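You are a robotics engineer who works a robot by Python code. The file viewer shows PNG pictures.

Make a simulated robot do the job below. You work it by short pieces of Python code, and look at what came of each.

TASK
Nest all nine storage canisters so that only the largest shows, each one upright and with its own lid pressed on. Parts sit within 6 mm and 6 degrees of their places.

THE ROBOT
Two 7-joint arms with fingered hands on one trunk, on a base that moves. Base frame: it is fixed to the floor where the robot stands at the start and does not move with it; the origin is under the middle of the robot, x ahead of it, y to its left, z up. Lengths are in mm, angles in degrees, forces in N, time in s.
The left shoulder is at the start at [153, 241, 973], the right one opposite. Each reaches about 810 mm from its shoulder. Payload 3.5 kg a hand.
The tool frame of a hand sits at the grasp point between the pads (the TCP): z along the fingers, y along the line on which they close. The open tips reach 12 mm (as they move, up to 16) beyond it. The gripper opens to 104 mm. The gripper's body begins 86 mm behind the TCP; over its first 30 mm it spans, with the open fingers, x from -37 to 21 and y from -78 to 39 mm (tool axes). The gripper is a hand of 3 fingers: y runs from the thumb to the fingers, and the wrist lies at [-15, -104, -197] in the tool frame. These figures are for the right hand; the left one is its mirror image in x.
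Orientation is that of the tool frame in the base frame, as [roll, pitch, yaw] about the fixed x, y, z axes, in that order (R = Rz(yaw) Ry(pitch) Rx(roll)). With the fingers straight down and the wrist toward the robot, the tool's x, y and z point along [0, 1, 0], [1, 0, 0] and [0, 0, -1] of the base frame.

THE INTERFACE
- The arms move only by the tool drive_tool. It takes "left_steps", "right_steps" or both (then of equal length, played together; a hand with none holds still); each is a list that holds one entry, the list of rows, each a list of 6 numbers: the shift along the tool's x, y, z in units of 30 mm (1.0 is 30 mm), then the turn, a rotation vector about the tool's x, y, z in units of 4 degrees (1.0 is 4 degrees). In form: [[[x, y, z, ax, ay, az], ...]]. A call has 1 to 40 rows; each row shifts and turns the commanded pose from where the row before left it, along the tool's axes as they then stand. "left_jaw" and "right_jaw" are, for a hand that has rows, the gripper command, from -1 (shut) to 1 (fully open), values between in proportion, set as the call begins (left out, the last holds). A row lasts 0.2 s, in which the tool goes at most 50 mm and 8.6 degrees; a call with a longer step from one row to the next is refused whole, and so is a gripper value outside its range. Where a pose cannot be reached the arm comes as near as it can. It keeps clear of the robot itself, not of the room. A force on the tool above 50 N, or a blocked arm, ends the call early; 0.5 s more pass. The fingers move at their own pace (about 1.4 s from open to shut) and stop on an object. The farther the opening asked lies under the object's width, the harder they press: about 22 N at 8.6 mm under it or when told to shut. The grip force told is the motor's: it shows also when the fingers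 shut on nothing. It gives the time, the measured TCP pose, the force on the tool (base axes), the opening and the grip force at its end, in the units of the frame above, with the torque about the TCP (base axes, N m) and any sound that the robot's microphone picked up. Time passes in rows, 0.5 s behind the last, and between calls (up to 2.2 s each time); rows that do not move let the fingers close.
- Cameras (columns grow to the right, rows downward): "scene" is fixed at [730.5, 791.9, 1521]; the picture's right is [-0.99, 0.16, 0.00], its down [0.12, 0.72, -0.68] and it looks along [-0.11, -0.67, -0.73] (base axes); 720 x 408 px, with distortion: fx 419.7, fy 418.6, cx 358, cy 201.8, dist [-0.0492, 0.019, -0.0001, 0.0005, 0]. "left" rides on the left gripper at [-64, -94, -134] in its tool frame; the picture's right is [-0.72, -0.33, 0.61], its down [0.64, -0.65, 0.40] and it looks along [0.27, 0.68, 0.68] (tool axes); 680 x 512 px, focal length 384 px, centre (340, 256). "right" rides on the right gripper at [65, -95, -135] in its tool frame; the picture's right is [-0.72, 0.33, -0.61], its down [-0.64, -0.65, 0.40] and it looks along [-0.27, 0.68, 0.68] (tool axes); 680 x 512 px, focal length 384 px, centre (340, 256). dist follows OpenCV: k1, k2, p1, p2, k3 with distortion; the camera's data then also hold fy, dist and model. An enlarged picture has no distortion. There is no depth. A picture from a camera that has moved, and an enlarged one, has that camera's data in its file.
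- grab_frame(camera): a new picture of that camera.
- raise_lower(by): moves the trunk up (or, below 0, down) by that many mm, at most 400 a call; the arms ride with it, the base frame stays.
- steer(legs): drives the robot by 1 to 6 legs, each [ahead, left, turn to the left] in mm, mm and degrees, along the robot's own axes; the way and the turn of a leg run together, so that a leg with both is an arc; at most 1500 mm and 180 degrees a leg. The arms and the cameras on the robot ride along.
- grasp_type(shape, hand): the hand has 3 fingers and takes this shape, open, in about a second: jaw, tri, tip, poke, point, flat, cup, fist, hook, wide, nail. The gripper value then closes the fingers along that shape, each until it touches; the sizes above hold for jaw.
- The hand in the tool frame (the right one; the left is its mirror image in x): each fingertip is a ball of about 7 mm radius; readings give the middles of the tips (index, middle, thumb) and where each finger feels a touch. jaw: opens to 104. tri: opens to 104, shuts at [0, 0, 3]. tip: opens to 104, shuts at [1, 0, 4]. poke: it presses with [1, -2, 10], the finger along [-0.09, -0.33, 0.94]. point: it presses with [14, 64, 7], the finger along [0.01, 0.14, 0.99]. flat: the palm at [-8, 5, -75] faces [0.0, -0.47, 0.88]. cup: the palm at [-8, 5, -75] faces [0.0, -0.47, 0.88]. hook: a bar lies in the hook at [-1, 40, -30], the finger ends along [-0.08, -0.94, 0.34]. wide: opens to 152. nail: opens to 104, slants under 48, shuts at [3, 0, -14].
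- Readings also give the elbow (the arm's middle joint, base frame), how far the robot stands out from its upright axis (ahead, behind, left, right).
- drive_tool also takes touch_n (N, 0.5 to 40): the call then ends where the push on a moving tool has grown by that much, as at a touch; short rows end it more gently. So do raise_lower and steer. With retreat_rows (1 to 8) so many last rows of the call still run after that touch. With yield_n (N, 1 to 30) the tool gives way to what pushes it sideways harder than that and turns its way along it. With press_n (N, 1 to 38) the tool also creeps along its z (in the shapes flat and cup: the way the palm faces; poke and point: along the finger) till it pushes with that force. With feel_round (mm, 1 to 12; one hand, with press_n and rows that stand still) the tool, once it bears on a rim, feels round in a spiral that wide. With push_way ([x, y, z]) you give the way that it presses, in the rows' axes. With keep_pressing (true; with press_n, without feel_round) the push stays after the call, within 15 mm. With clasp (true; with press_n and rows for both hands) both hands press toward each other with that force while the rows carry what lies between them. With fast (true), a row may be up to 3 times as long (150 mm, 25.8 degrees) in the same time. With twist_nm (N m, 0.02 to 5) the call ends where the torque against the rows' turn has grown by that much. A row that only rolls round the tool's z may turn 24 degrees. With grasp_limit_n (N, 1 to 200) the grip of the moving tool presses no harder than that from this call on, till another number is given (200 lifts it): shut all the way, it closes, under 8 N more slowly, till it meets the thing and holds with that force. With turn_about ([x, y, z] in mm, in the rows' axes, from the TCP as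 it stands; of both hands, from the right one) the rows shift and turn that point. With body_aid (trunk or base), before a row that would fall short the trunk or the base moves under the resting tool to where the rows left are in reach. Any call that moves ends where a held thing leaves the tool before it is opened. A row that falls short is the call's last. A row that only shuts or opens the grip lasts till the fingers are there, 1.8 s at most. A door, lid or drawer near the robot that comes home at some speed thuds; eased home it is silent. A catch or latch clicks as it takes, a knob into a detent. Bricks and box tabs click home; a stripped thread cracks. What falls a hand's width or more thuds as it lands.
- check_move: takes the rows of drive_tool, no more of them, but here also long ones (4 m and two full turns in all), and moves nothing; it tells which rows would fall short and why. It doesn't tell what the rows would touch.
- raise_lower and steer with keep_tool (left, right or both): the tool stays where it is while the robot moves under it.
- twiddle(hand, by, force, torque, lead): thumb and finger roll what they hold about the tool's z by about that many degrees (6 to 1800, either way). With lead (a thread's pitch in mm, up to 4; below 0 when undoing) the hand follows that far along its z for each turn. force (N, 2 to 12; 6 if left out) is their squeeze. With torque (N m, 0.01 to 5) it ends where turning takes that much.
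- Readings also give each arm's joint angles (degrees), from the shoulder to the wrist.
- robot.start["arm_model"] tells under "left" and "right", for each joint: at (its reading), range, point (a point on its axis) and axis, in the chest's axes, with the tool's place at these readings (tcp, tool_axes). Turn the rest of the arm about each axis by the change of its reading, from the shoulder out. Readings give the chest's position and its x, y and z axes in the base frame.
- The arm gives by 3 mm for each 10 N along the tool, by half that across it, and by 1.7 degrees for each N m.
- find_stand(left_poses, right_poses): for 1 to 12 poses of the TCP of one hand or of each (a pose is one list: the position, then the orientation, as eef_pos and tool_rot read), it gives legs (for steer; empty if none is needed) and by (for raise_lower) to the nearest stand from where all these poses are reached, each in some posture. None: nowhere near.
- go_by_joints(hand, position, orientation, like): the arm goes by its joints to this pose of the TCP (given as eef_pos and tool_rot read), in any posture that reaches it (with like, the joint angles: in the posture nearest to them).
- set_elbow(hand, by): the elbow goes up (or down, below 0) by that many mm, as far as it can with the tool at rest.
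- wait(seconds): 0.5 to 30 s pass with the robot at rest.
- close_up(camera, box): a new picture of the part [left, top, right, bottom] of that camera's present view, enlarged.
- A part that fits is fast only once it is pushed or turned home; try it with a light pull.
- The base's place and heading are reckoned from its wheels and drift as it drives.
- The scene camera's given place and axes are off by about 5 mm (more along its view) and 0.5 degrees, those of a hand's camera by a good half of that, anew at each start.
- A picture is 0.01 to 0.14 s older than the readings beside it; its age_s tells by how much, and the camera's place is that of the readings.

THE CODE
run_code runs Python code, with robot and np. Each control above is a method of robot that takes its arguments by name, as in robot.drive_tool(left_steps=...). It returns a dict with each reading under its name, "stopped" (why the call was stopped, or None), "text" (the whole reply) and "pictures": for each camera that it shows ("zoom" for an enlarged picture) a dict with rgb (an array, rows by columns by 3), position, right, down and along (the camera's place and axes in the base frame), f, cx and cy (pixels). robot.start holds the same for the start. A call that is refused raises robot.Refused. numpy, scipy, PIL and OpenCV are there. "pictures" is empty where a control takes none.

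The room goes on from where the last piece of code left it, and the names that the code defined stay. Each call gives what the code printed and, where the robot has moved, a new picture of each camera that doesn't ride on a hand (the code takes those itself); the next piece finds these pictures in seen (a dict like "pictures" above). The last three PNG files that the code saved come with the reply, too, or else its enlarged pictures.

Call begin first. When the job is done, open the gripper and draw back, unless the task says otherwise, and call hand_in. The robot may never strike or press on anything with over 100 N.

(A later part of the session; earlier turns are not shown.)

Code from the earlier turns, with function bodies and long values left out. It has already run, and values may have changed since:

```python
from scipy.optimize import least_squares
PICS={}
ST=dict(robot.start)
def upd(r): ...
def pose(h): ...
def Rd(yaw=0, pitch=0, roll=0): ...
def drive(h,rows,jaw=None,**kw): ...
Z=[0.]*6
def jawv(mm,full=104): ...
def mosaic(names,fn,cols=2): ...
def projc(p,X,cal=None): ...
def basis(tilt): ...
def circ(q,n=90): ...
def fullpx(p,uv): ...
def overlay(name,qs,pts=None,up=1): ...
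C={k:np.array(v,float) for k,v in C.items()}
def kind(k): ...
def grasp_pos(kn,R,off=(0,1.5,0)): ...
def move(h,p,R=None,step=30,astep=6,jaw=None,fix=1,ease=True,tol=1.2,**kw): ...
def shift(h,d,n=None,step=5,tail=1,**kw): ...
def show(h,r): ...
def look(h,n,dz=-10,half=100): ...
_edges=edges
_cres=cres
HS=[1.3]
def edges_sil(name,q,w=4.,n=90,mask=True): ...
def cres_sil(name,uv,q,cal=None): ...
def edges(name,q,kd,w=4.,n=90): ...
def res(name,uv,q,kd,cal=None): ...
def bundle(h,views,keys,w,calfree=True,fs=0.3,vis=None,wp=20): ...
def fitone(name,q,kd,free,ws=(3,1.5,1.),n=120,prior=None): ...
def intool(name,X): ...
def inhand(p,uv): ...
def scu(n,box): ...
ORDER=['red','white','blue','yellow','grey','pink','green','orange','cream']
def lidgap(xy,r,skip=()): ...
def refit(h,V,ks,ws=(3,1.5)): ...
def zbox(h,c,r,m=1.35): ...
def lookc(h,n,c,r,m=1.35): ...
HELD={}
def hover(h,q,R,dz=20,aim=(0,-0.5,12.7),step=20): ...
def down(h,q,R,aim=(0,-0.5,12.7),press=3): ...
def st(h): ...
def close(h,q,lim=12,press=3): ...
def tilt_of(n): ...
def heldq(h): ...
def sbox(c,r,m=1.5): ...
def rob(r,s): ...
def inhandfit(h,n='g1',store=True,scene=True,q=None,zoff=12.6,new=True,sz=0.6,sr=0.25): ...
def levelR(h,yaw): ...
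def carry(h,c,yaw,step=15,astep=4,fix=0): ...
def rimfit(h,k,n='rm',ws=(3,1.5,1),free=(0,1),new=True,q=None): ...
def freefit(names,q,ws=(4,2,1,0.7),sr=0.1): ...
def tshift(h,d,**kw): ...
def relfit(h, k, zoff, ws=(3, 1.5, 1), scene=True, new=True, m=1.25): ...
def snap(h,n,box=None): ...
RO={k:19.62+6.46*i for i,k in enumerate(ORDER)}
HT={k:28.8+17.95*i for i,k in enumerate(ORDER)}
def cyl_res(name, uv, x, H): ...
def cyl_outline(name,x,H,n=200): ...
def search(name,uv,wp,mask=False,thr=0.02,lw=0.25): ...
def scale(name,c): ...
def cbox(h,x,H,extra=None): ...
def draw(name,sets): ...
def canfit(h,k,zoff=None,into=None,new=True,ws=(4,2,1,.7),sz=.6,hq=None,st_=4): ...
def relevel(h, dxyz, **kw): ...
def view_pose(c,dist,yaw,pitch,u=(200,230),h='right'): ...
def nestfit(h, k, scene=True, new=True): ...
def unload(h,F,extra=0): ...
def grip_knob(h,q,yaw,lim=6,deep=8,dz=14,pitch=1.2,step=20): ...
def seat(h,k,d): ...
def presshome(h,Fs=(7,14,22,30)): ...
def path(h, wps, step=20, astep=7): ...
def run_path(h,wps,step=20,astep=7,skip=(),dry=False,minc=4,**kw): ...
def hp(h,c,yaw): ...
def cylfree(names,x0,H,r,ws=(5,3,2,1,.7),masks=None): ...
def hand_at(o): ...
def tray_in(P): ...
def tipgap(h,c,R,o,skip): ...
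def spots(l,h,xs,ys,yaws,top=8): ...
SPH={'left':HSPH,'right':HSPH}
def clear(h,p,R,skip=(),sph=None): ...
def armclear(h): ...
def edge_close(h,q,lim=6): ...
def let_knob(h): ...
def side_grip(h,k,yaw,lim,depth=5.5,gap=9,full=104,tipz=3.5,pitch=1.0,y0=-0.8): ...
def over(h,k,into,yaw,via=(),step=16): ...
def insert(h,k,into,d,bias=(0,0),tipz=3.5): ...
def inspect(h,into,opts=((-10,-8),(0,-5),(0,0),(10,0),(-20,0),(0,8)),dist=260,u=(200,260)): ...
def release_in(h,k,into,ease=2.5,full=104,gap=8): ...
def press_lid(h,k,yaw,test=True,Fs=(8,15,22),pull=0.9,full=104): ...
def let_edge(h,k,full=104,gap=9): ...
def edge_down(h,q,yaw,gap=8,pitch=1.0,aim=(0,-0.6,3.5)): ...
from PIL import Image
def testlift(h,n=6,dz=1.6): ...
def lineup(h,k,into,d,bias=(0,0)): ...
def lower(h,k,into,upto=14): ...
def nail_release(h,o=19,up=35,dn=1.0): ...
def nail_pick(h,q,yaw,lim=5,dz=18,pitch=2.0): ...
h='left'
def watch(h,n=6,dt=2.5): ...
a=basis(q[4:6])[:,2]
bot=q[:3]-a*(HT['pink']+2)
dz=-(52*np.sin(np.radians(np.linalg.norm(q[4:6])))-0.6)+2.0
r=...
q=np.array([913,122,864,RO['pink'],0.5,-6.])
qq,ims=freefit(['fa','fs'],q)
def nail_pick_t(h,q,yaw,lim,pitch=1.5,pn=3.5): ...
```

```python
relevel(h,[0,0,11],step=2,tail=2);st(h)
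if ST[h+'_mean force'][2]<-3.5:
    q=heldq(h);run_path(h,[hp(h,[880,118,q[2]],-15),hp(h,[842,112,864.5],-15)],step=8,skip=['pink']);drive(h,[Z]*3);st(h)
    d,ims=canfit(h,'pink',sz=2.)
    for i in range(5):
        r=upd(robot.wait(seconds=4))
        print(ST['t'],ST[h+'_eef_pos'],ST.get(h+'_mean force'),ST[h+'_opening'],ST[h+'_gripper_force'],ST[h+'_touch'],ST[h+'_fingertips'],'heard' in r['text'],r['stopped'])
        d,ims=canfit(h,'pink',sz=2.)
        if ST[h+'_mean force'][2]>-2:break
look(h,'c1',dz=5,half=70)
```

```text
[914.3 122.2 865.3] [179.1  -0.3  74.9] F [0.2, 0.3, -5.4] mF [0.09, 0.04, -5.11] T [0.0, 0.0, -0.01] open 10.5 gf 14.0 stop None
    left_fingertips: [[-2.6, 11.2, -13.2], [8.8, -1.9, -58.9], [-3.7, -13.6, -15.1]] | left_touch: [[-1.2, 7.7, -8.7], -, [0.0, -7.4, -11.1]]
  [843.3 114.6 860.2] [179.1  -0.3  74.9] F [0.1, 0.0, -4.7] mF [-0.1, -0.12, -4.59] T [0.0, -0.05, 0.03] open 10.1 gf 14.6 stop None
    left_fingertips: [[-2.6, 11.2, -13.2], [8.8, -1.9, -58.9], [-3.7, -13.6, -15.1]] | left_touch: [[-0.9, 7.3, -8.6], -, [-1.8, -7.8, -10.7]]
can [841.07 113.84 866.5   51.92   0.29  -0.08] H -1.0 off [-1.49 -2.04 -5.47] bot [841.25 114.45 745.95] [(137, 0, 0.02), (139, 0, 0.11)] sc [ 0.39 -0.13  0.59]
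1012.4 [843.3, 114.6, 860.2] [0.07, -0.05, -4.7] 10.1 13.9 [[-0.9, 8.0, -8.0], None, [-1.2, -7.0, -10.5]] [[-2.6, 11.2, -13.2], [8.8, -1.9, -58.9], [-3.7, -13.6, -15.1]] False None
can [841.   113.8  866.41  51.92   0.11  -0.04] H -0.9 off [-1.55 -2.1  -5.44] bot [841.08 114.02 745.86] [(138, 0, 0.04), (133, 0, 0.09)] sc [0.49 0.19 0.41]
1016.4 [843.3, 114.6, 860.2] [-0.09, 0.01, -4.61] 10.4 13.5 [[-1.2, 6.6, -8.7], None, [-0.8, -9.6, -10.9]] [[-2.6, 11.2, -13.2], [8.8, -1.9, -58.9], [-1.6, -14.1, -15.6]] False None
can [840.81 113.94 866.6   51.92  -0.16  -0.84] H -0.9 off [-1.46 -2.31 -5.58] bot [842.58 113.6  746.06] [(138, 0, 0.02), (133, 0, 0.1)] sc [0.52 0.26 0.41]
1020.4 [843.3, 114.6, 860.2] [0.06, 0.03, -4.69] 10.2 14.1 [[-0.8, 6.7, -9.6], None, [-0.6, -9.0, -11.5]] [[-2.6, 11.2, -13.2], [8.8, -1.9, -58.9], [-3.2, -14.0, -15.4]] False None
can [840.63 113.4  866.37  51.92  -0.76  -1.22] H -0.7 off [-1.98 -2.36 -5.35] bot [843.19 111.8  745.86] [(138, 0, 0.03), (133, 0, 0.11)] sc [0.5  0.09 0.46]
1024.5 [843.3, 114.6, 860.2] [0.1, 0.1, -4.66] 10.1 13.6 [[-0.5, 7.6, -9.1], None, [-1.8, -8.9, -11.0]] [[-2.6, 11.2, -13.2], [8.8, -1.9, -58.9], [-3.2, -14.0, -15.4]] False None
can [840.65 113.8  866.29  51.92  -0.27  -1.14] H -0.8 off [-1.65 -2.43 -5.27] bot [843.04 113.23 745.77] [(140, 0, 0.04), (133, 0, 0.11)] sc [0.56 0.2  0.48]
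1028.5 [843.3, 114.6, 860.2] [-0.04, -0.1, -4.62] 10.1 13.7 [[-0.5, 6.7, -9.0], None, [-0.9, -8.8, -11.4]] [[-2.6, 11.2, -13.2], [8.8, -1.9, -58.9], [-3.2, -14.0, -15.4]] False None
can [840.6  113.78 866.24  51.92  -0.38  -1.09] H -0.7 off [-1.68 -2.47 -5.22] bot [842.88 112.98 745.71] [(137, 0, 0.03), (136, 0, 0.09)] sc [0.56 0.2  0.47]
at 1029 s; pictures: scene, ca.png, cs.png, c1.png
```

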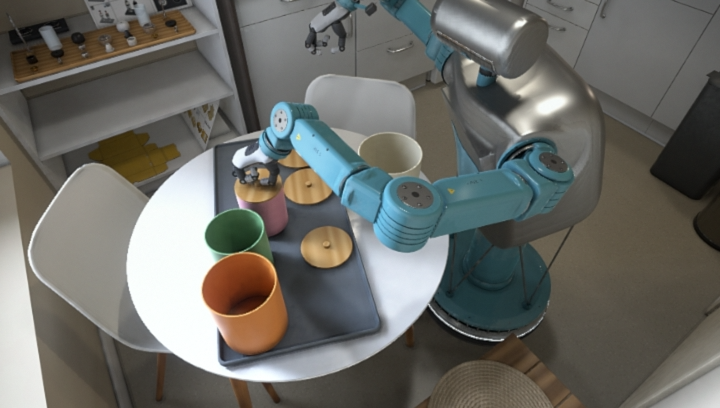

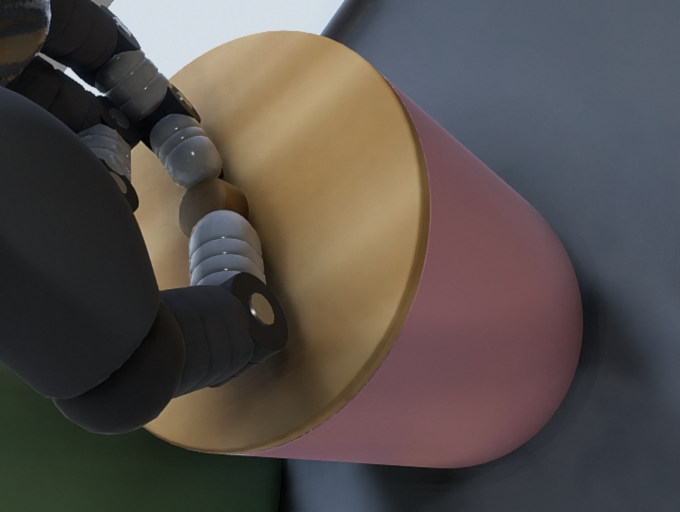

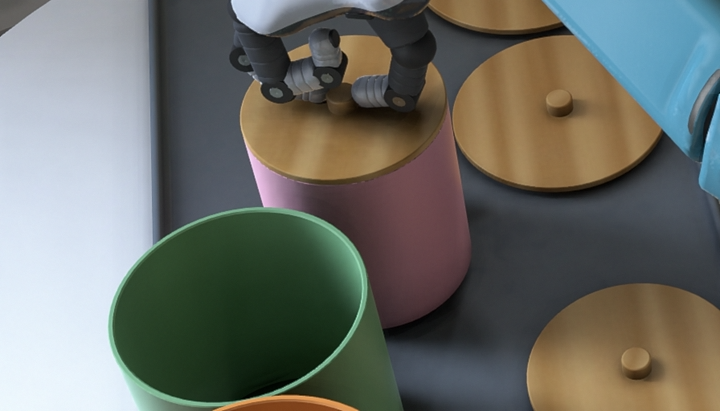

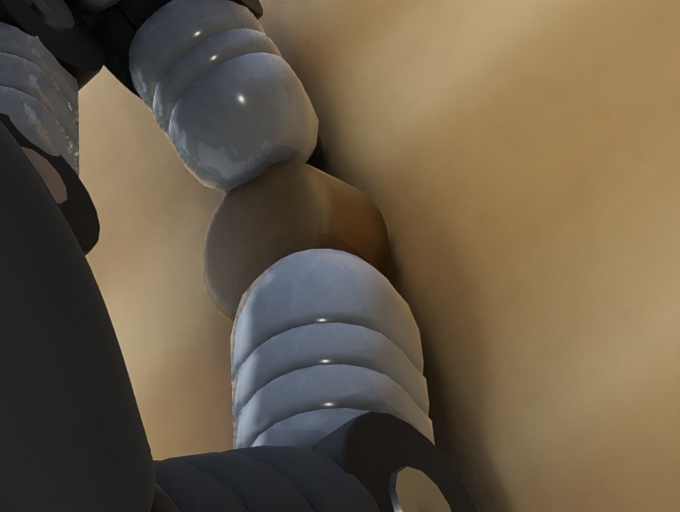

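```python
relevel(h,[0,0,-3],step=2,tail=0)
r=shift(h,[0,0,-10],step=1.5,touch_n=3,tail=0);st(h)
shift(h,[0,0,-1.2],n=1,tail=3);st(h)
qg=heldq(h)
nail_release(h,o=24,up=25,dn=0)
drive(h,[Z]*2)
q=np.array([*qg[:2],858.65,RO['pink'],0,0]);lookc(h,'fa',q,q[3],1.3);scu('fs',sbox(q,q[3]))
qq,ims=freefit(['fa','fs'],q);C['pink'][:2]=qq[:2]
p,R=pose(h);run_path(h,[(p+[-10,20,80],R),((760,300,1000),Rd(0,0))],step=25)
r=upd(robot.grasp_type(shape='jaw',hand=h))
for o in (104,96,88,80,70,60):
    drive(h,[Z]*5,jawv(o));print(o,ST[h+'_opening'],ST[h+'_fingertips'])
    if o in (96,80):scu('o%d'%o,sbox(pose(h)[0]+[0,0,30],80))
```

```text
[842.6 114.2 854.6] [179.7  -0.4  75. ] F [-0.7, 0.5, -3.5] mF [-0.04, -0.1, -4.62] T [-0.01, 0.02, -0.01] open 10.2 gf 14.1 stop stopped in row 5 (left hand): the force on the tool changed by as much as was asked; the commanded pose now lies on the row's line, as far along as the tool got
    left_fingertips: [[-2.6, 11.2, -13.2], [8.8, -1.9, -58.9], [-3.2, -14.0, -15.4]] | left_touch: [[-0.8, 6.5, -9.4], -, [-0.7, -9.1, -11.2]] | stopped in row 5 (left hand): the force on the tool changed by as much as was asked; the commanded pose now lies on the row's line, as far along as the tool got
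  [842.8 114.1 854.5] [179.6  -0.3  75. ] F [-0.2, -0.1, -0.7] mF [-0.54, 0.49, -1.75] T [0.02, -0.03, 0.0] open 10.2 gf 14.2 stop None
    left_fingertips: [[-2.6, 11.2, -13.2], [8.8, -1.9, -58.9], [-3.2, -14.0, -15.4]] | left_touch: [[-0.6, 7.5, -9.0], -, [-0.7, -8.9, -10.4]]
  [842.8 114.1 854.5] [179.7  -0.3  75. ] F [-0.2, 0.9, -0.3] mF [-0.32, 0.06, -0.11] T [-0.01, 0.01, 0.01] open 23.8 gf 0.1 stop None
    left_fingertips: [[-1.8, 20.4, -13.5], [9.0, -4.2, -47.5], [-2.7, -19.9, -15.3]]
fit [841.59 113.6  861.05  51.91   0.01   0.31] [102, 124] [np.float64(0.06), np.float64(0.115)] [ 0.09 -0.03  0.1  -0.09  0.03 -0.1 ]
104 96.1 [[-5.9, 53.9, 4.2], [10.8, 60.2, 4.1], [-0.2, -58.6, 1.0]]
96 95.1 [[-5.0, 50.3, 5.2], [11.2, 56.1, 3.5], [0.7, -55.8, 3.1]]
88 88.8 [[-5.1, 46.0, 5.8], [10.8, 51.9, 4.4], [-0.3, -52.4, 3.0]]
80 80.8 [[-6.0, 47.5, 3.6], [11.2, 46.6, 3.5], [-0.8, -48.2, 2.9]]
70 70.8 [[-6.4, 42.3, 4.3], [10.7, 42.1, 3.9], [0.2, -43.3, 3.0]]
60 60.6 [[-5.9, 37.1, 4.0], [11.2, 37.0, 3.6], [-0.9, -38.2, 2.8]]
at 1050 s; pictures: scene, fs.png, o96.png, o80.png
```

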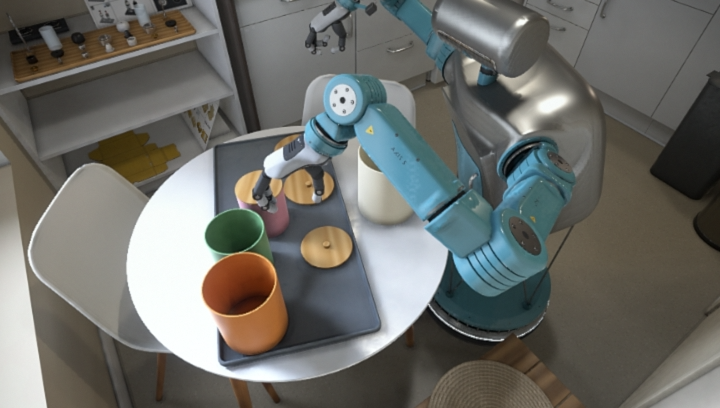

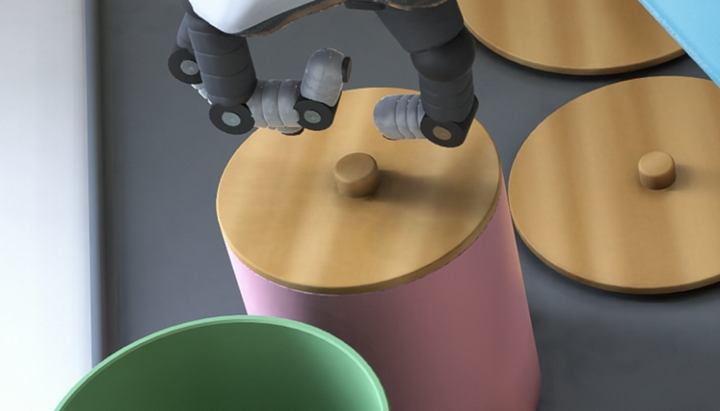

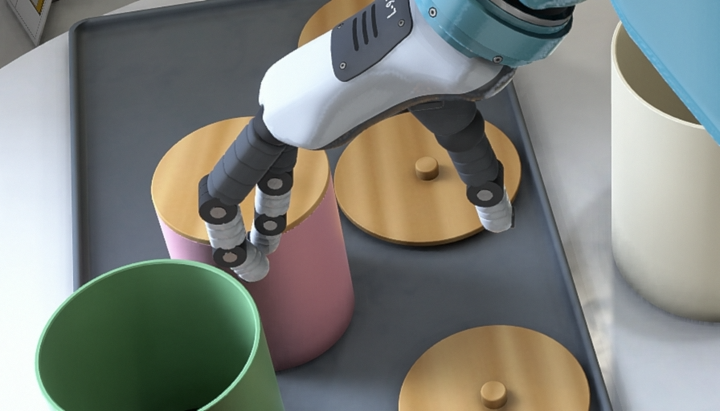

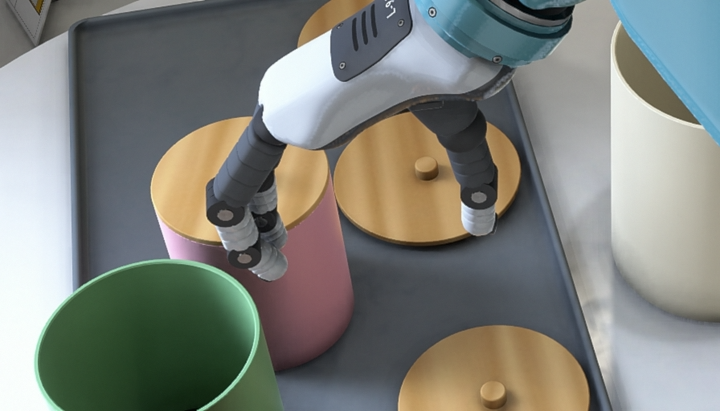

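```python
p,R=pose(h)
def gridov(n,xp):
    im=Image.fromarray(PICS[n]['rgb']).copy()
    from PIL import ImageDraw
    dr=ImageDraw.Draw(im)
    for y in range(-80,81,10):
        uv=projc(n,np.array([p+R@[xp,y,z] for z in (-70,10)]));dr.line([tuple(uv[0]),tuple(uv[1])],fill=(255,255,0) if y else (255,0,0),width=1);dr.text(tuple(uv[1]),str(y),fill=(255,0,0))
    for z in range(-70,11,10):
        uv=projc(n,np.array([p+R@[xp,y,z] for y in (-80,80)]));dr.line([tuple(uv[0]),tuple(uv[1])],fill=(255,255,0) if z else (255,0,0),width=1);dr.text(tuple(uv[0]),str(z),fill=(255,0,0))
    return im
ims=[]
for o in (60,80):
    drive(h,[Z]*5,jawv(o));print(o,ST[h+'_opening'],ST[h+'_fingertips'])
    scu('o%d'%o,sbox(pose(h)[0]+[0,0,25],48))
    ims+=[gridov('o%d'%o,11),gridov('o%d'%o,0)]
W_=Image.new('RGB',(1440,822))
for i,a in enumerate(ims):W_.paste(a,(720*(i%2),411*(i//2)))
W_.save('w.png')
```

```text
60 60.6 [[-5.9, 37.1, 4.0], [11.2, 37.0, 3.6], [-0.9, -38.2, 2.8]]
80 80.8 [[-6.3, 47.4, 4.3], [10.6, 47.0, 4.4], [-0.6, -47.8, 3.0]]
at 1052 s; pictures: scene, o60.png, o80.png, w.png
```

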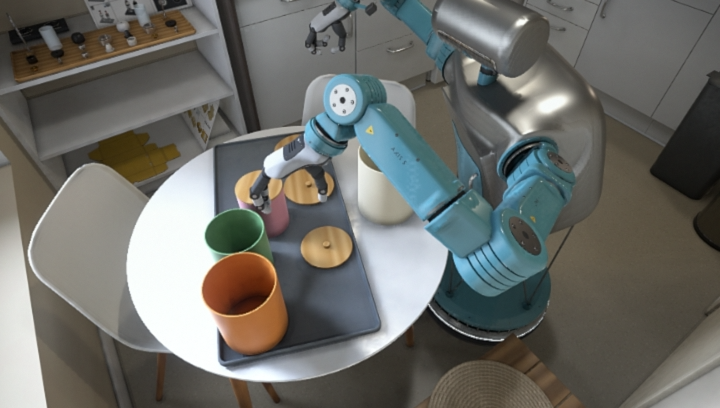

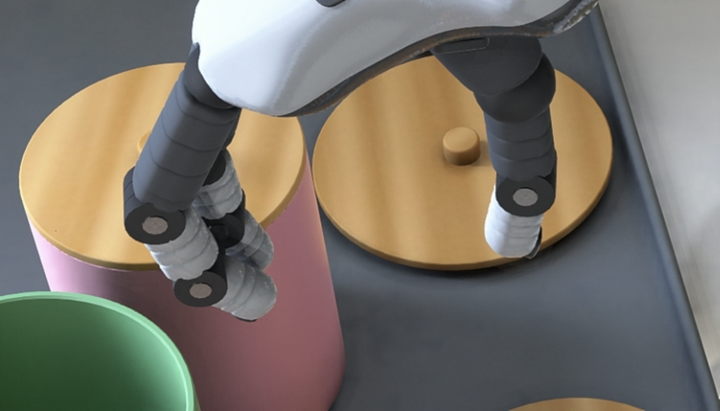

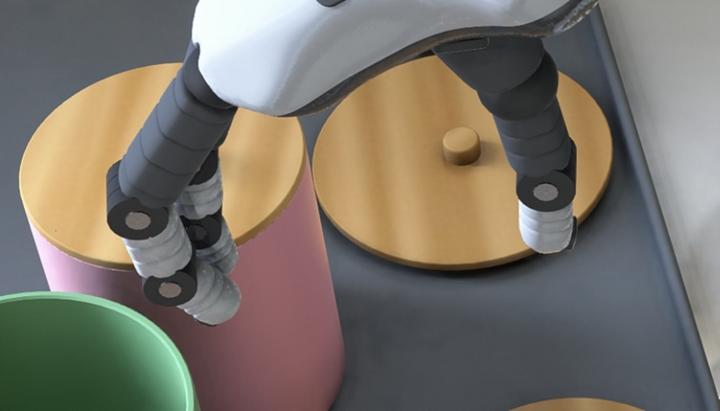

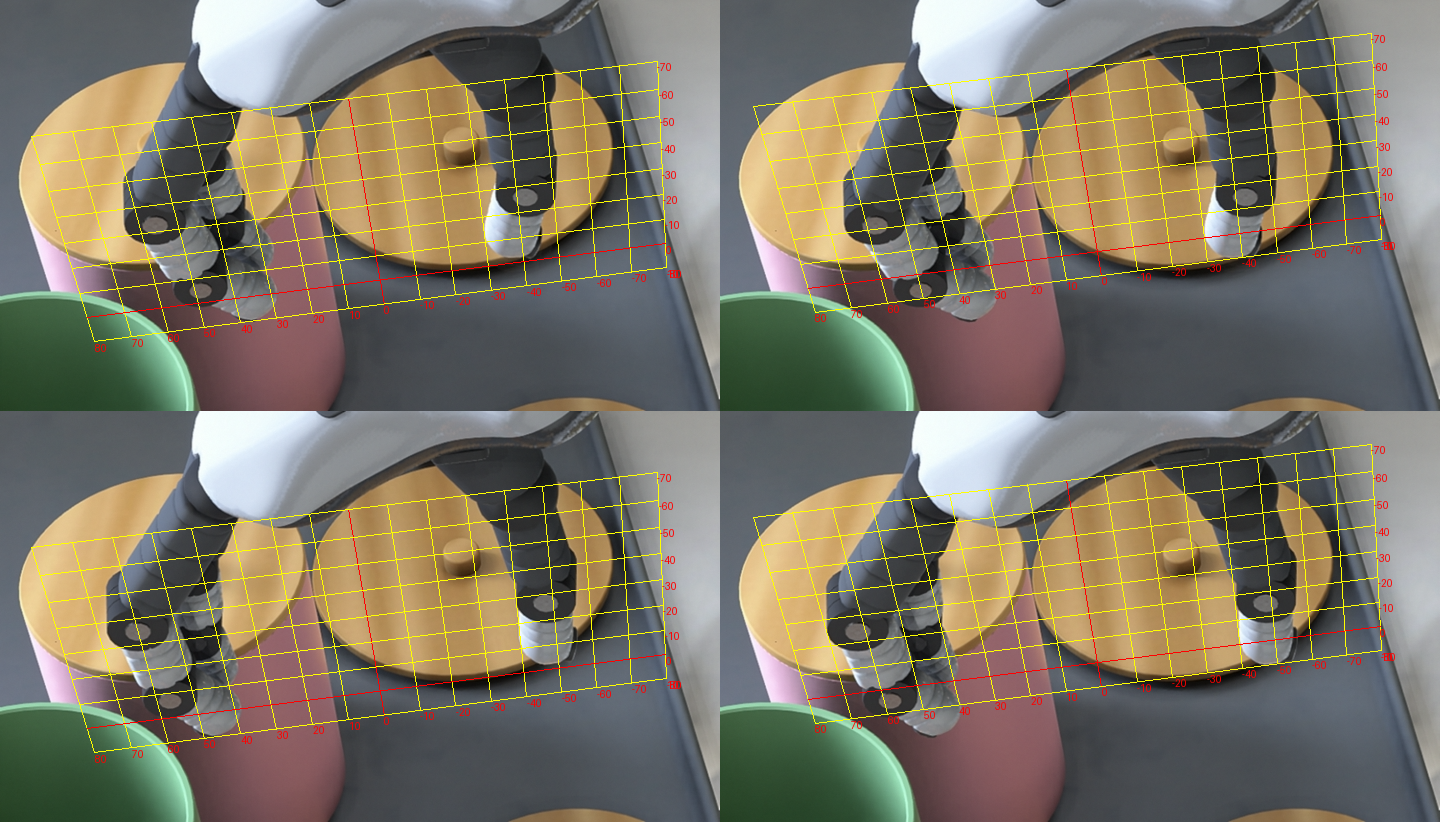

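```python
o=C['orange'];c=C['cream']
for yw in (0,-20,-40,-60):
    W=[((o[0]-12,o[1],940),Rd(8,-8)),((o[0]-12,o[1],850),Rd(8,-8)),((o[0]-40,o[1],1035),Rd(8,-8)),((680,260,1040),Rd(yw/2,-8)),((c[0]-10,c[1]+5,1035),Rd(yw,-8)),((c[0]-10,c[1]+5,828),Rd(yw,-8))]
    print(yw,run_path('left',W,step=40,astep=8,dry=True,skip=ORDER))
```

```text
rows 29 {} left hand would fall short: row 24, 25, 26, 27, 28, 29 (row 24: the arm would meet the robot's body; short by 21.0 mm and 0.0 degrees; another posture of the arm reaches the last pose; with body_aid the robot looks for a place from which the rows are in reach)
0 False
rows 29 {} left hand would fall short: row 24, 25, 26, 27, 28, 29 (row 24: the arm would meet the robot's body; short by 25.0 mm and 0.0 degrees; another posture of the arm reaches the last pose; with body_aid the robot looks for a place from which the rows are in reach)
-20 False
rows 29 {} left hand would fall short: row 24, 25, 26, 27, 28, 29 (row 24: the arm would meet the robot's body; short by 15.0 mm and 0.0 degrees; another posture of the arm reaches the last pose; with body_aid the robot looks for a place from which the rows are in reach)
-40 False
rows 29 {} every row is in reach
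-60 True
at 1052 s; pictures: scene
```

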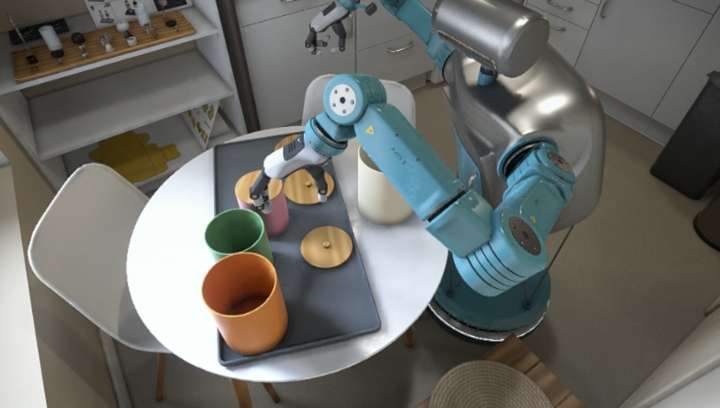

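```python
drive(h,[Z]*4,jawv(50));SPH[h]=hand_at(60)
run_path(h,[((680,240,1040),Rd(-35,-8)),((c[0]-10,c[1]+5,1035),Rd(-65,-8))],step=25,astep=6);drive(h,[Z]*3);st(h);armclear(h);print(ST['left_joint angles'])
lookc(h,'ra',c,72,1.5);scu('rs',sbox(c-[0,0,50,0],110))
snap(h,'full',None) if False else None
mosaic([overlay('ra',[c]),overlay('rs',[c])],'m.png')
```

```text
[ 534.3  103.2 1036. ] [-172.1   -0.2   25.1] F [-0.3, 0.8, -0.7] mF [-0.35, 0.2, 0.06] T [0.01, 0.03, -0.02] open 49.4 gf 0.1 stop None
    left_fingertips: [[-6.7, 31.4, 3.4], [10.6, 31.1, 4.4], [-0.2, -33.2, 2.6]]
  forearm axis to cream 309.0 elbow [ 530.1  426.9 1123.7]
[144.2, 30.0, -65.3, 112.1, 119.1, -87.3, 30.0]
at 1059 s; pictures: scene, ra.png, rs.png, m.png
```

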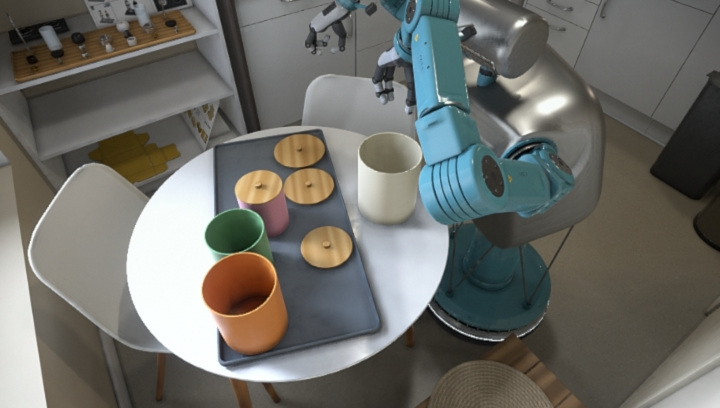

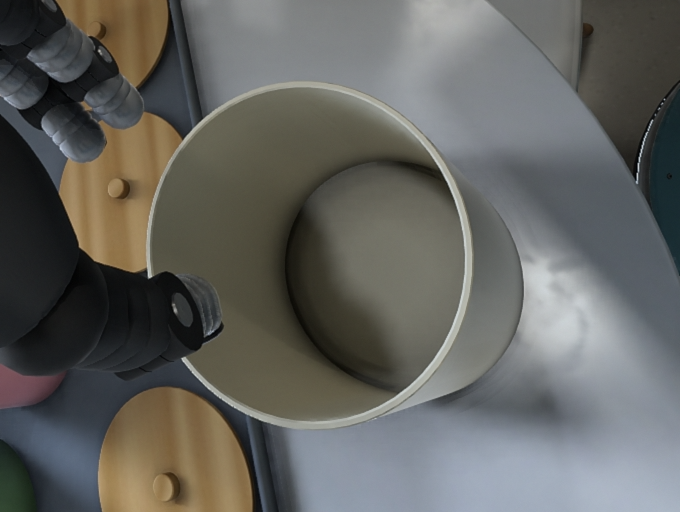

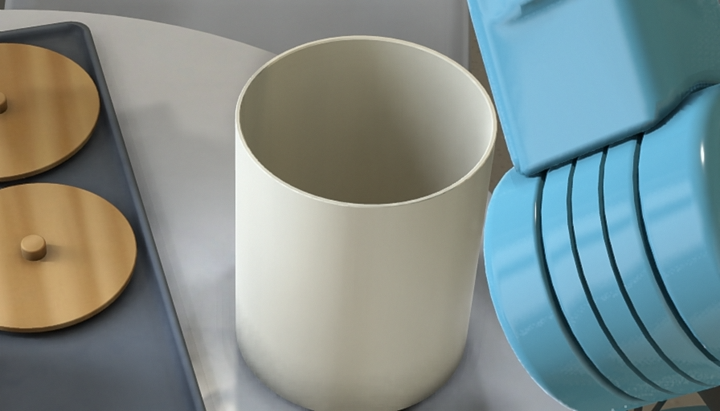

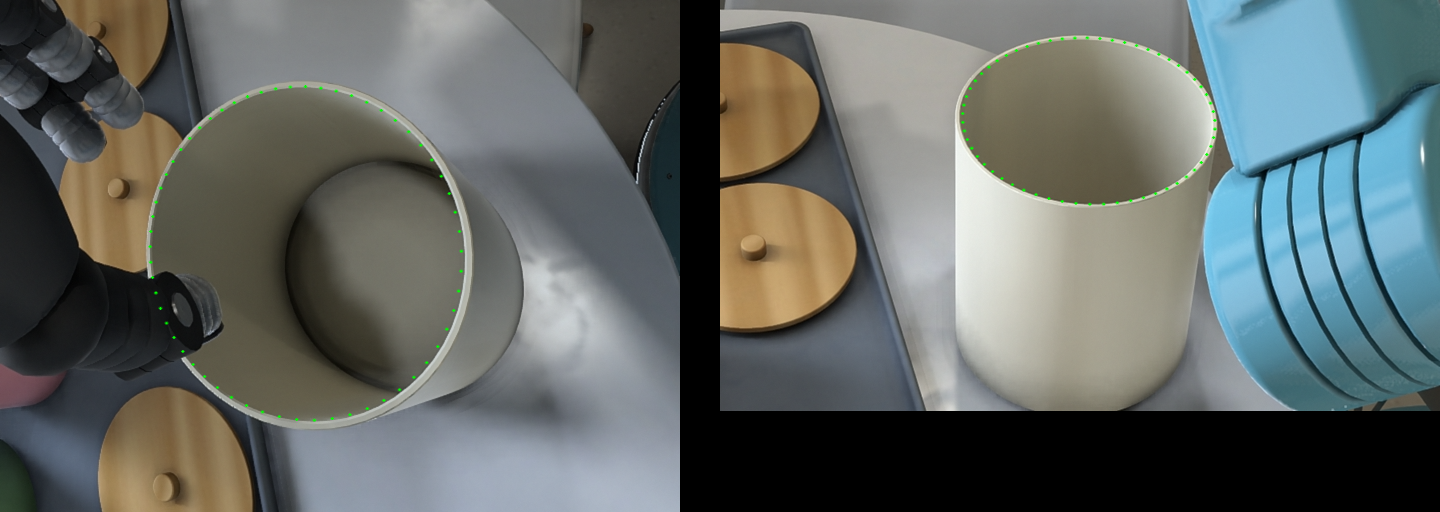

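```python
def rim2(names,q,free=(0,1,2),ws=(3,2,1),hidden=None,sp=1.):
    q=np.array(q,float);free=list(free);nf=len(free);x=np.r_[q[free],0,0,0]
    def Q(x,v):
        a=q.copy();a[free]=x[:nf]
        if PICS[v]['hand']=='scene':a[:3]+=x[nf:]
        return a
    for w in ws:
        E=[(v,_edges(v,Q(x,v),'rim',max(w,1.3) if PICS[v]['hand']=='scene' else w,160)) for v in names];E=[e for e in E if len(e[1])>8]
        f=lambda x:np.r_[np.concatenate([rob(_cres(v,uv,Q(x,v)),.15*max(1,w))/(1. if PICS[v]['hand']=='scene' else .45) for v,uv in E]),x[nf:]/sp]
        x=least_squares(f,x).x
    a=q.copy();a[free]=x[:nf];print('rim',a,'sc',x[nf:],[(len(uv),round(float(np.median(abs(_cres(v,uv,Q(x,v))))),3)) for v,uv in E])
    return a,[overlay(v,[Q(x,v)],uv) for v,uv in E]
a,ims=rim2(['ra','rs'],np.r_[c[:3],RO['cream']-2.9])
a2,_=rim2(['ra','rs'],a,free=(0,1,2,3))
C['cream']=a.copy();c=C['cream']
o=C['orange']
run_path(h,[((680,260,1040),Rd(-30,-8)),((o[0]-14,o[1]-6,1010),Rd(8,-8)),((o[0]-14,o[1]-6,930),Rd(8,-8))],step=25,astep=6,skip=['orange']);drive(h,[Z]*3);st(h)
lookc(h,'ra',o,65,1.3);scu('rs',sbox(o,75))
a,ims2=rim2(['ra','rs'],o);mosaic(ims+ims2,'m.png')
```

```text
rim [542.96  99.53 906.08  68.4 ] sc [ 2.64 -0.67 -0.09] [(122, 0.047), (160, 0.242)]
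rim [543.35  99.37 905.08  68.66] sc [ 1.99 -1.14  0.47] [(122, 0.039), (160, 0.161)]
  [859.3 371.3 928.6] [-171.7    0.1   97.7] F [0.5, -0.3, 0.8] mF [-0.05, 0.05, -0.04] T [0.0, -0.01, 0.01] open 49.4 gf 0.0 stop None
    left_fingertips: [[-6.7, 31.4, 3.4], [10.6, 31.1, 4.4], [-0.2, -33.2, 2.6]]
rim [871.99 377.59 896.02  61.98] sc [-0.28 -0.75  0.19] [(93, 0.049), (146, 0.095)]
at 1065 s; pictures: scene, ra.png, rs.png, m.png
```

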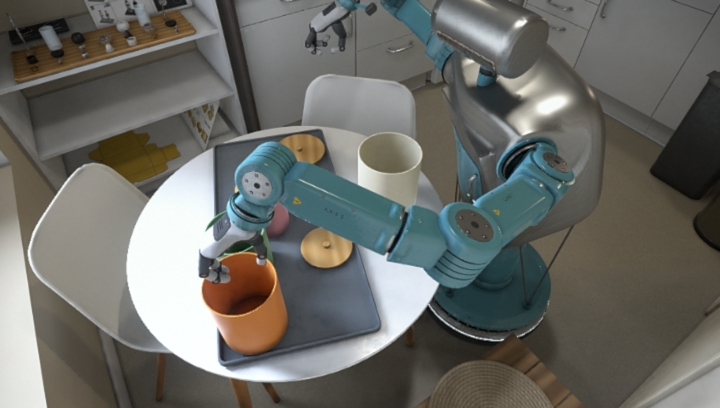

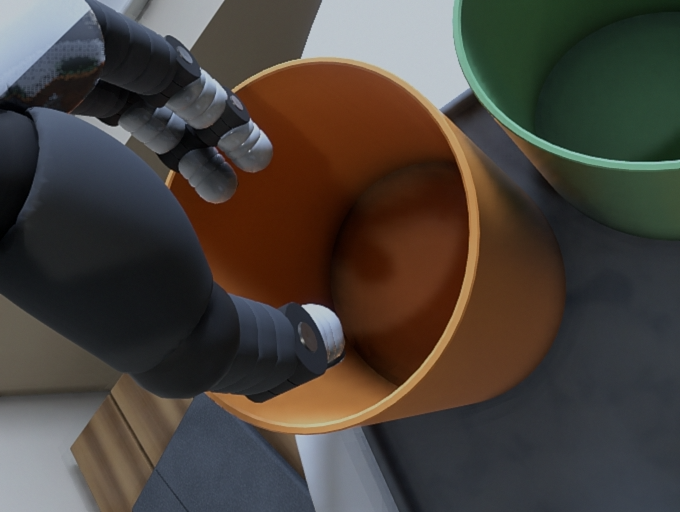

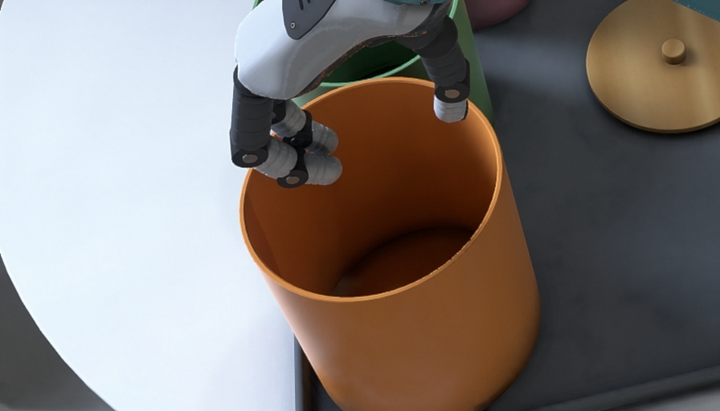

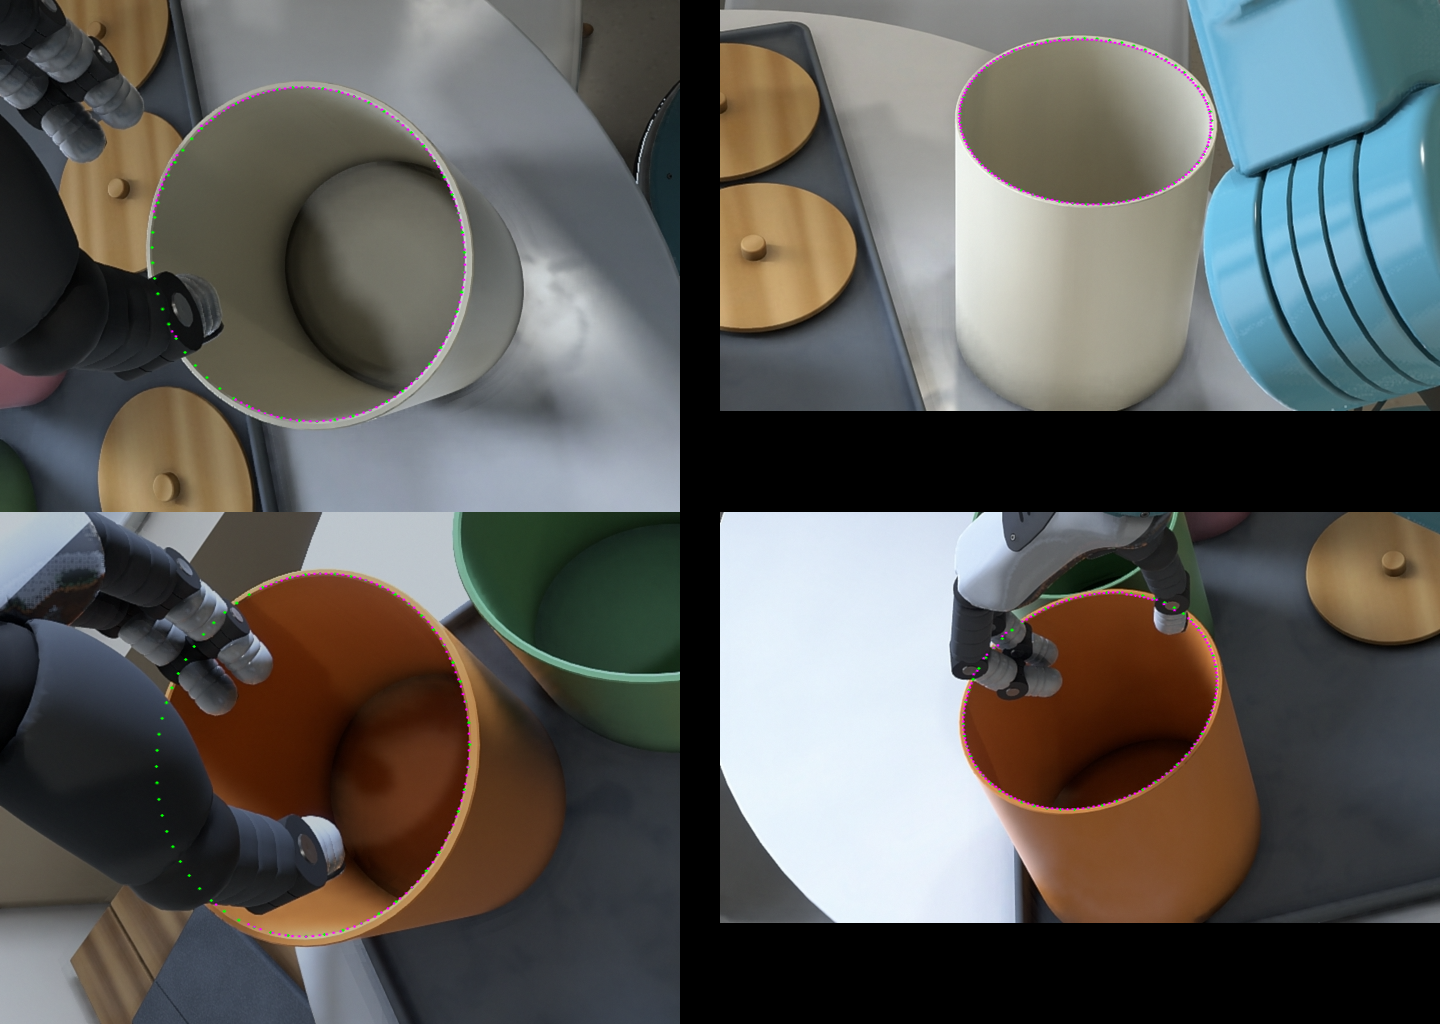

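```python
C['orange'][:3]=[872.5,377.8,894]
p,R=pose(h)
r=shift(h,[1,0,845-p[2]],step=5,touch_n=3,tail=1);st(h)
if not r['stopped']:
    for o_ in (58,64,70,76,82):
        r=drive(h,[Z]*5,jawv(o_),grasp_limit_n=14);print(o_);st(h)
        if ST[h+'_gripper_force']>6:break
lookc(h,'t1',C['orange'],65,1.3);scu('s1',sbox(C['orange'],75))
```

```text
[860.7 371.8 843.6] [-171.7    0.1   97.7] F [-0.7, -0.7, -0.1] mF [-0.05, 0.05, -0.04] T [-0.01, -0.01, 0.03] open 49.4 gf 0.1 stop None
    left_fingertips: [[-6.7, 31.4, 3.4], [10.6, 31.1, 4.4], [-0.2, -33.2, 2.6]]
58
  [860.7 371.5 843.7] [-171.7    0.1   97.7] F [0.4, -0.4, -0.4] mF [0.15, 0.15, 0.14] T [-0.01, -0.01, 0.03] open 56.6 gf 0.0 stop None
    left_fingertips: [[-6.1, 35.7, 4.1], [10.9, 35.7, 4.9], [0.3, -36.1, 2.8]] | left_touch: [-, -, [-0.6, -51.7, -17.2]]
64
  [860.7 371.6 843.7] [-171.7    0.1   97.7] F [0.1, -0.3, 0.5] mF [0.13, 0.2, 0.0] T [-0.01, -0.02, -0.03] open 58.0 gf 0.1 stop None
    left_fingertips: [[-6.1, 35.7, 4.1], [11.2, 37.4, 3.9], [0.3, -35.3, 3.1]]
70
  [860.4 371.5 843.6] [-171.3    0.2   97.7] F [0.4, 0.5, -0.2] mF [-0.4, -0.13, -0.02] T [-0.01, 0.1, 0.01] open 69.1 gf 0.0 stop None
    left_fingertips: [[-5.8, 41.6, 3.8], [11.3, 41.3, 3.8], [-0.4, -40.7, 2.8]] | left_touch: [-, [12.0, 66.9, -39.6], [-1.1, -53.8, -17.2]]
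76
  [860.6 371.7 843.2] [-171.5    0.2   97.8] F [0.1, 0.1, -0.6] mF [-0.02, -0.2, -0.57] T [-0.03, 0.02, 0.01] open 76.4 gf 0.1 stop None
    left_fingertips: [[-5.7, 44.9, 3.5], [10.7, 41.6, 3.7], [-0.1, -38.1, 3.1]] | left_touch: [-, [11.4, 68.1, -38.2], [-0.5, -53.4, -15.7]]
82
  [860.5 371.4 844.6] [-171.2    0.2   97.7] F [-1.3, -0.2, 1.1] mF [-0.52, 0.07, -0.03] T [-0.06, 0.3, -0.02] open 81.2 gf 0.0 stop None
    left_fingertips: [[-5.8, 47.9, 4.0], [10.9, 48.3, 4.4], [-0.9, -35.3, 4.1]] | left_touch: [-, [10.7, 69.3, -41.4], [-1.2, -52.3, -15.6]]
at 1077 s; pictures: scene, t1.png, s1.png
```

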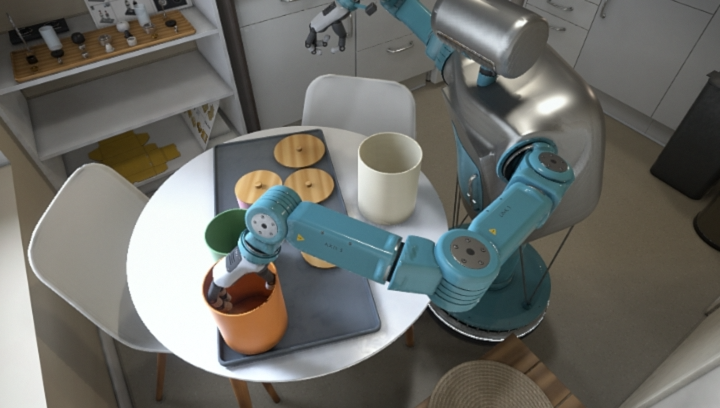

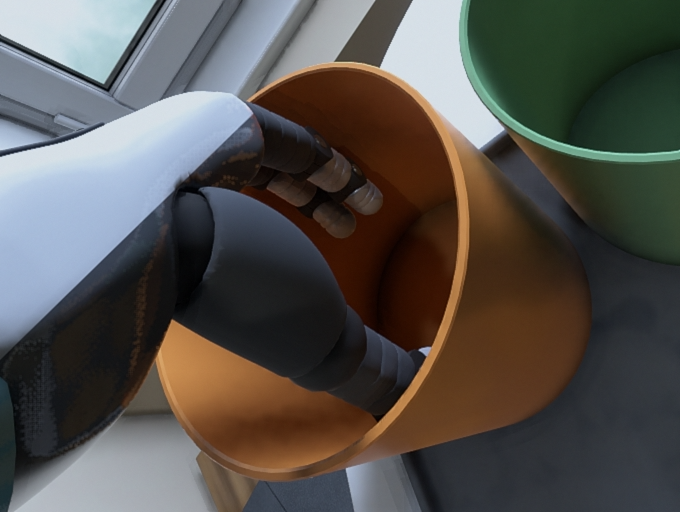

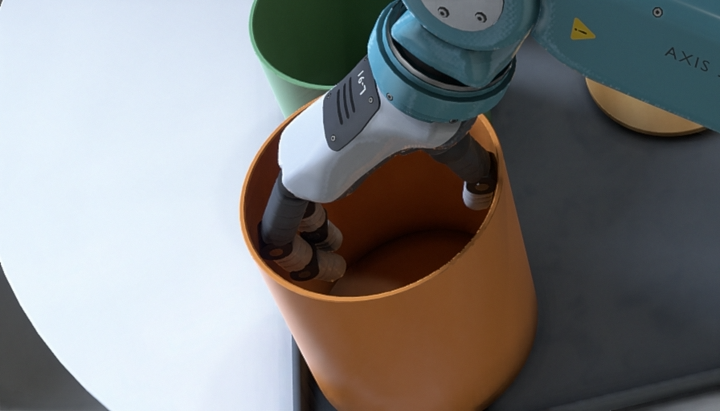

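```python
for i in range(5):
    r=shift(h,[-1.2,0,1.8],n=1,tail=3);print(ST[h+'_eef_pos'],ST.get(h+'_mean force'),ST[h+'_ft_torque'],ST[h+'_opening'],ST[h+'_touch'],r['stopped'],'heard' in r['text'])
def openfit(h,k,into=None,new=True,ws=(4,2,1,.7),hq=None,st_=4,names=('ca','cs'),sp=1.2,H0=None):
    # held open canister: x[:3] is the centre of its rim
    hq=heldq(h) if hq is None else hq;H0=HT[k]-1. if H0 is None else H0;rq=None if into is None else C[into].copy();names=list(names)
    if new:
        snap(h,'ca',cbox(h,hq,H0,rq));c=hq[:3]-[0,0,H0/2+(0 if rq is None else 8)];scu('cs',sbox(c,max(hq[3]+8,H0*.75)))
    p,R=PICS['ca']['tool'];x=np.r_[hq[[0,1,2,4,5]],H0,np.zeros(3),np.zeros(3) if rq is None else rq[:3]];x0=x.copy()
    def sh(x,v):return x[6:9] if v!='ca' else 0
    def L(x,v):a=basis(x[3:5])[:,2];return np.r_[x[:3]-a*HS[0]+sh(x,v),RO[k],x[3:5]]
    def I(x,v):return np.r_[x[:3]+sh(x,v),RO[k]-2.9,x[3:5]]
    def M(x,v):return np.r_[x[9:12]+sh(x,v),rq[3]]
    for w in ws:
        E=[]
        for v in names:
            ww=w if v=='ca' else max(w,1.3)
            a,_=search(v,cyl_outline(v,L(x,v),x[5]-HS[0]),max(2,ww*scale(v,x)),mask=True)
            if len(a) and w>1.5:a=a[abs(_cres(v,a,I(x,v))-2.9)>5]
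            i=_edges(v,I(x,v),'rim',min(ww,2.5),160)
            b=np.zeros((0,2))
            if rq is not None:
                b=_edges(v,M(x,v),'rim',min(ww,2.),160)
                if len(b):b=b[cyl_res(v,b,L(x,v),x[5]-HS[0])>1.2]
            E.append((v,a,i,b))
        def f(x):
            r=[]
            for v,a,i,b in E:
                sg=.4 if v=='ca' else .8
                if len(a):r.append(rob(cyl_res(v,a,L(x,v),x[5]-HS[0]),.12*max(1,w))/sg)
                if len(i):r.append(rob(_cres(v,i,I(x,v)),.15*max(1,w))/(sg*1.5))
                if len(b):r.append(rob(_cres(v,b,M(x,v)),.15*max(1,w))/(sg*1.5))
            return np.r_[np.concatenate(r),(x[:3]-x0[:3])/4,(x[3:5]-hq[4:6])/st_,(x[5]-H0)/3,x[6:9]/sp,(x[9:12]-x0[9:12])/[1.5,1.5,.8]]
        x=least_squares(f,x).x
    a=basis(x[3:5])[:,2];bot=x[:3]-a*HT[k]
    HELD[h]=dict(off=R.T@(x[:3]-p),n=R.T@a,r=RO[k])
    print('open',x[:5],'H',round(x[5]-H0,1),'off',HELD[h]['off'],'bot',bot,[(len(a_),len(i),len(b),round(float(np.median(abs(cyl_res(v,a_,L(x,v),x[5]-HS[0])))),2) if len(a_) else None) for v,a_,i,b in E],'sc',x[6:9])
    d=None
    if rq is not None:d=bot-x[9:12];print('  bottom-rim',d,'top-rim',x[:2]-x[9:11],'rim vs map',x[9:12]-rq[:3])
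    ims=[draw(v,[(cyl_outline(v,L(x,v),x[5]-HS[0],80),(0,255,0)),(a_,(255,0,255)),(i,(0,0,255)),(b,(0,255,255))]+([(projc(v,circ(M(x,v),50)),(0,255,0))] if rq is not None else [])) for v,a_,i,b in E]
    return d,ims
p,R=pose(h);hq=np.r_[p+[12.5,6.5,51],RO['orange'],0,0]
d,ims=openfit(h,'orange',hq=hq,ws=(5,3,1.5,.8));mosaic(ims,'m.png')
```

```text
[860.0, 372.2, 846.0] [-0.39, -0.3, -1.35] [-0.04, 0.04, -0.01] 79.7 [None, [12.2, 69.4, -41.4], [0.9, -51.0, -15.0]] None False
[859.4, 371.2, 847.0] [-0.05, 0.17, -2.01] [0.0, 0.06, -0.05] 79.6 [None, [11.1, 69.7, -41.1], [1.0, -51.0, -15.0]] None False
[858.0, 371.8, 848.5] [0.04, -0.07, -2.27] [-0.03, 0.04, -0.02] 79.6 [None, [12.3, 68.8, -40.3], [0.8, -52.0, -15.2]] None False
[856.5, 372.2, 850.0] [-0.21, -0.02, -2.07] [-0.06, 0.05, 0.01] 79.6 [None, [11.1, 69.2, -40.9], [0.8, -51.9, -15.3]] None False
[855.8, 371.9, 851.7] [-0.04, 0.09, -2.23] [0.0, 0.03, 0.0] 80.6 [None, [12.1, 69.4, -40.9], [0.6, -52.3, -14.9]] None False
open [866.42 379.11 900.49   1.08  -0.98] H -1.1 off [  5.52   3.86 -50.58] bot [869.05 382.02 746.09] [(143, 71, 0, 0.07), (157, 124, 0, 0.26)] sc [-1.29 -2.1   1.36]
at 1083 s; pictures: scene, ca.png, cs.png, m.png
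```

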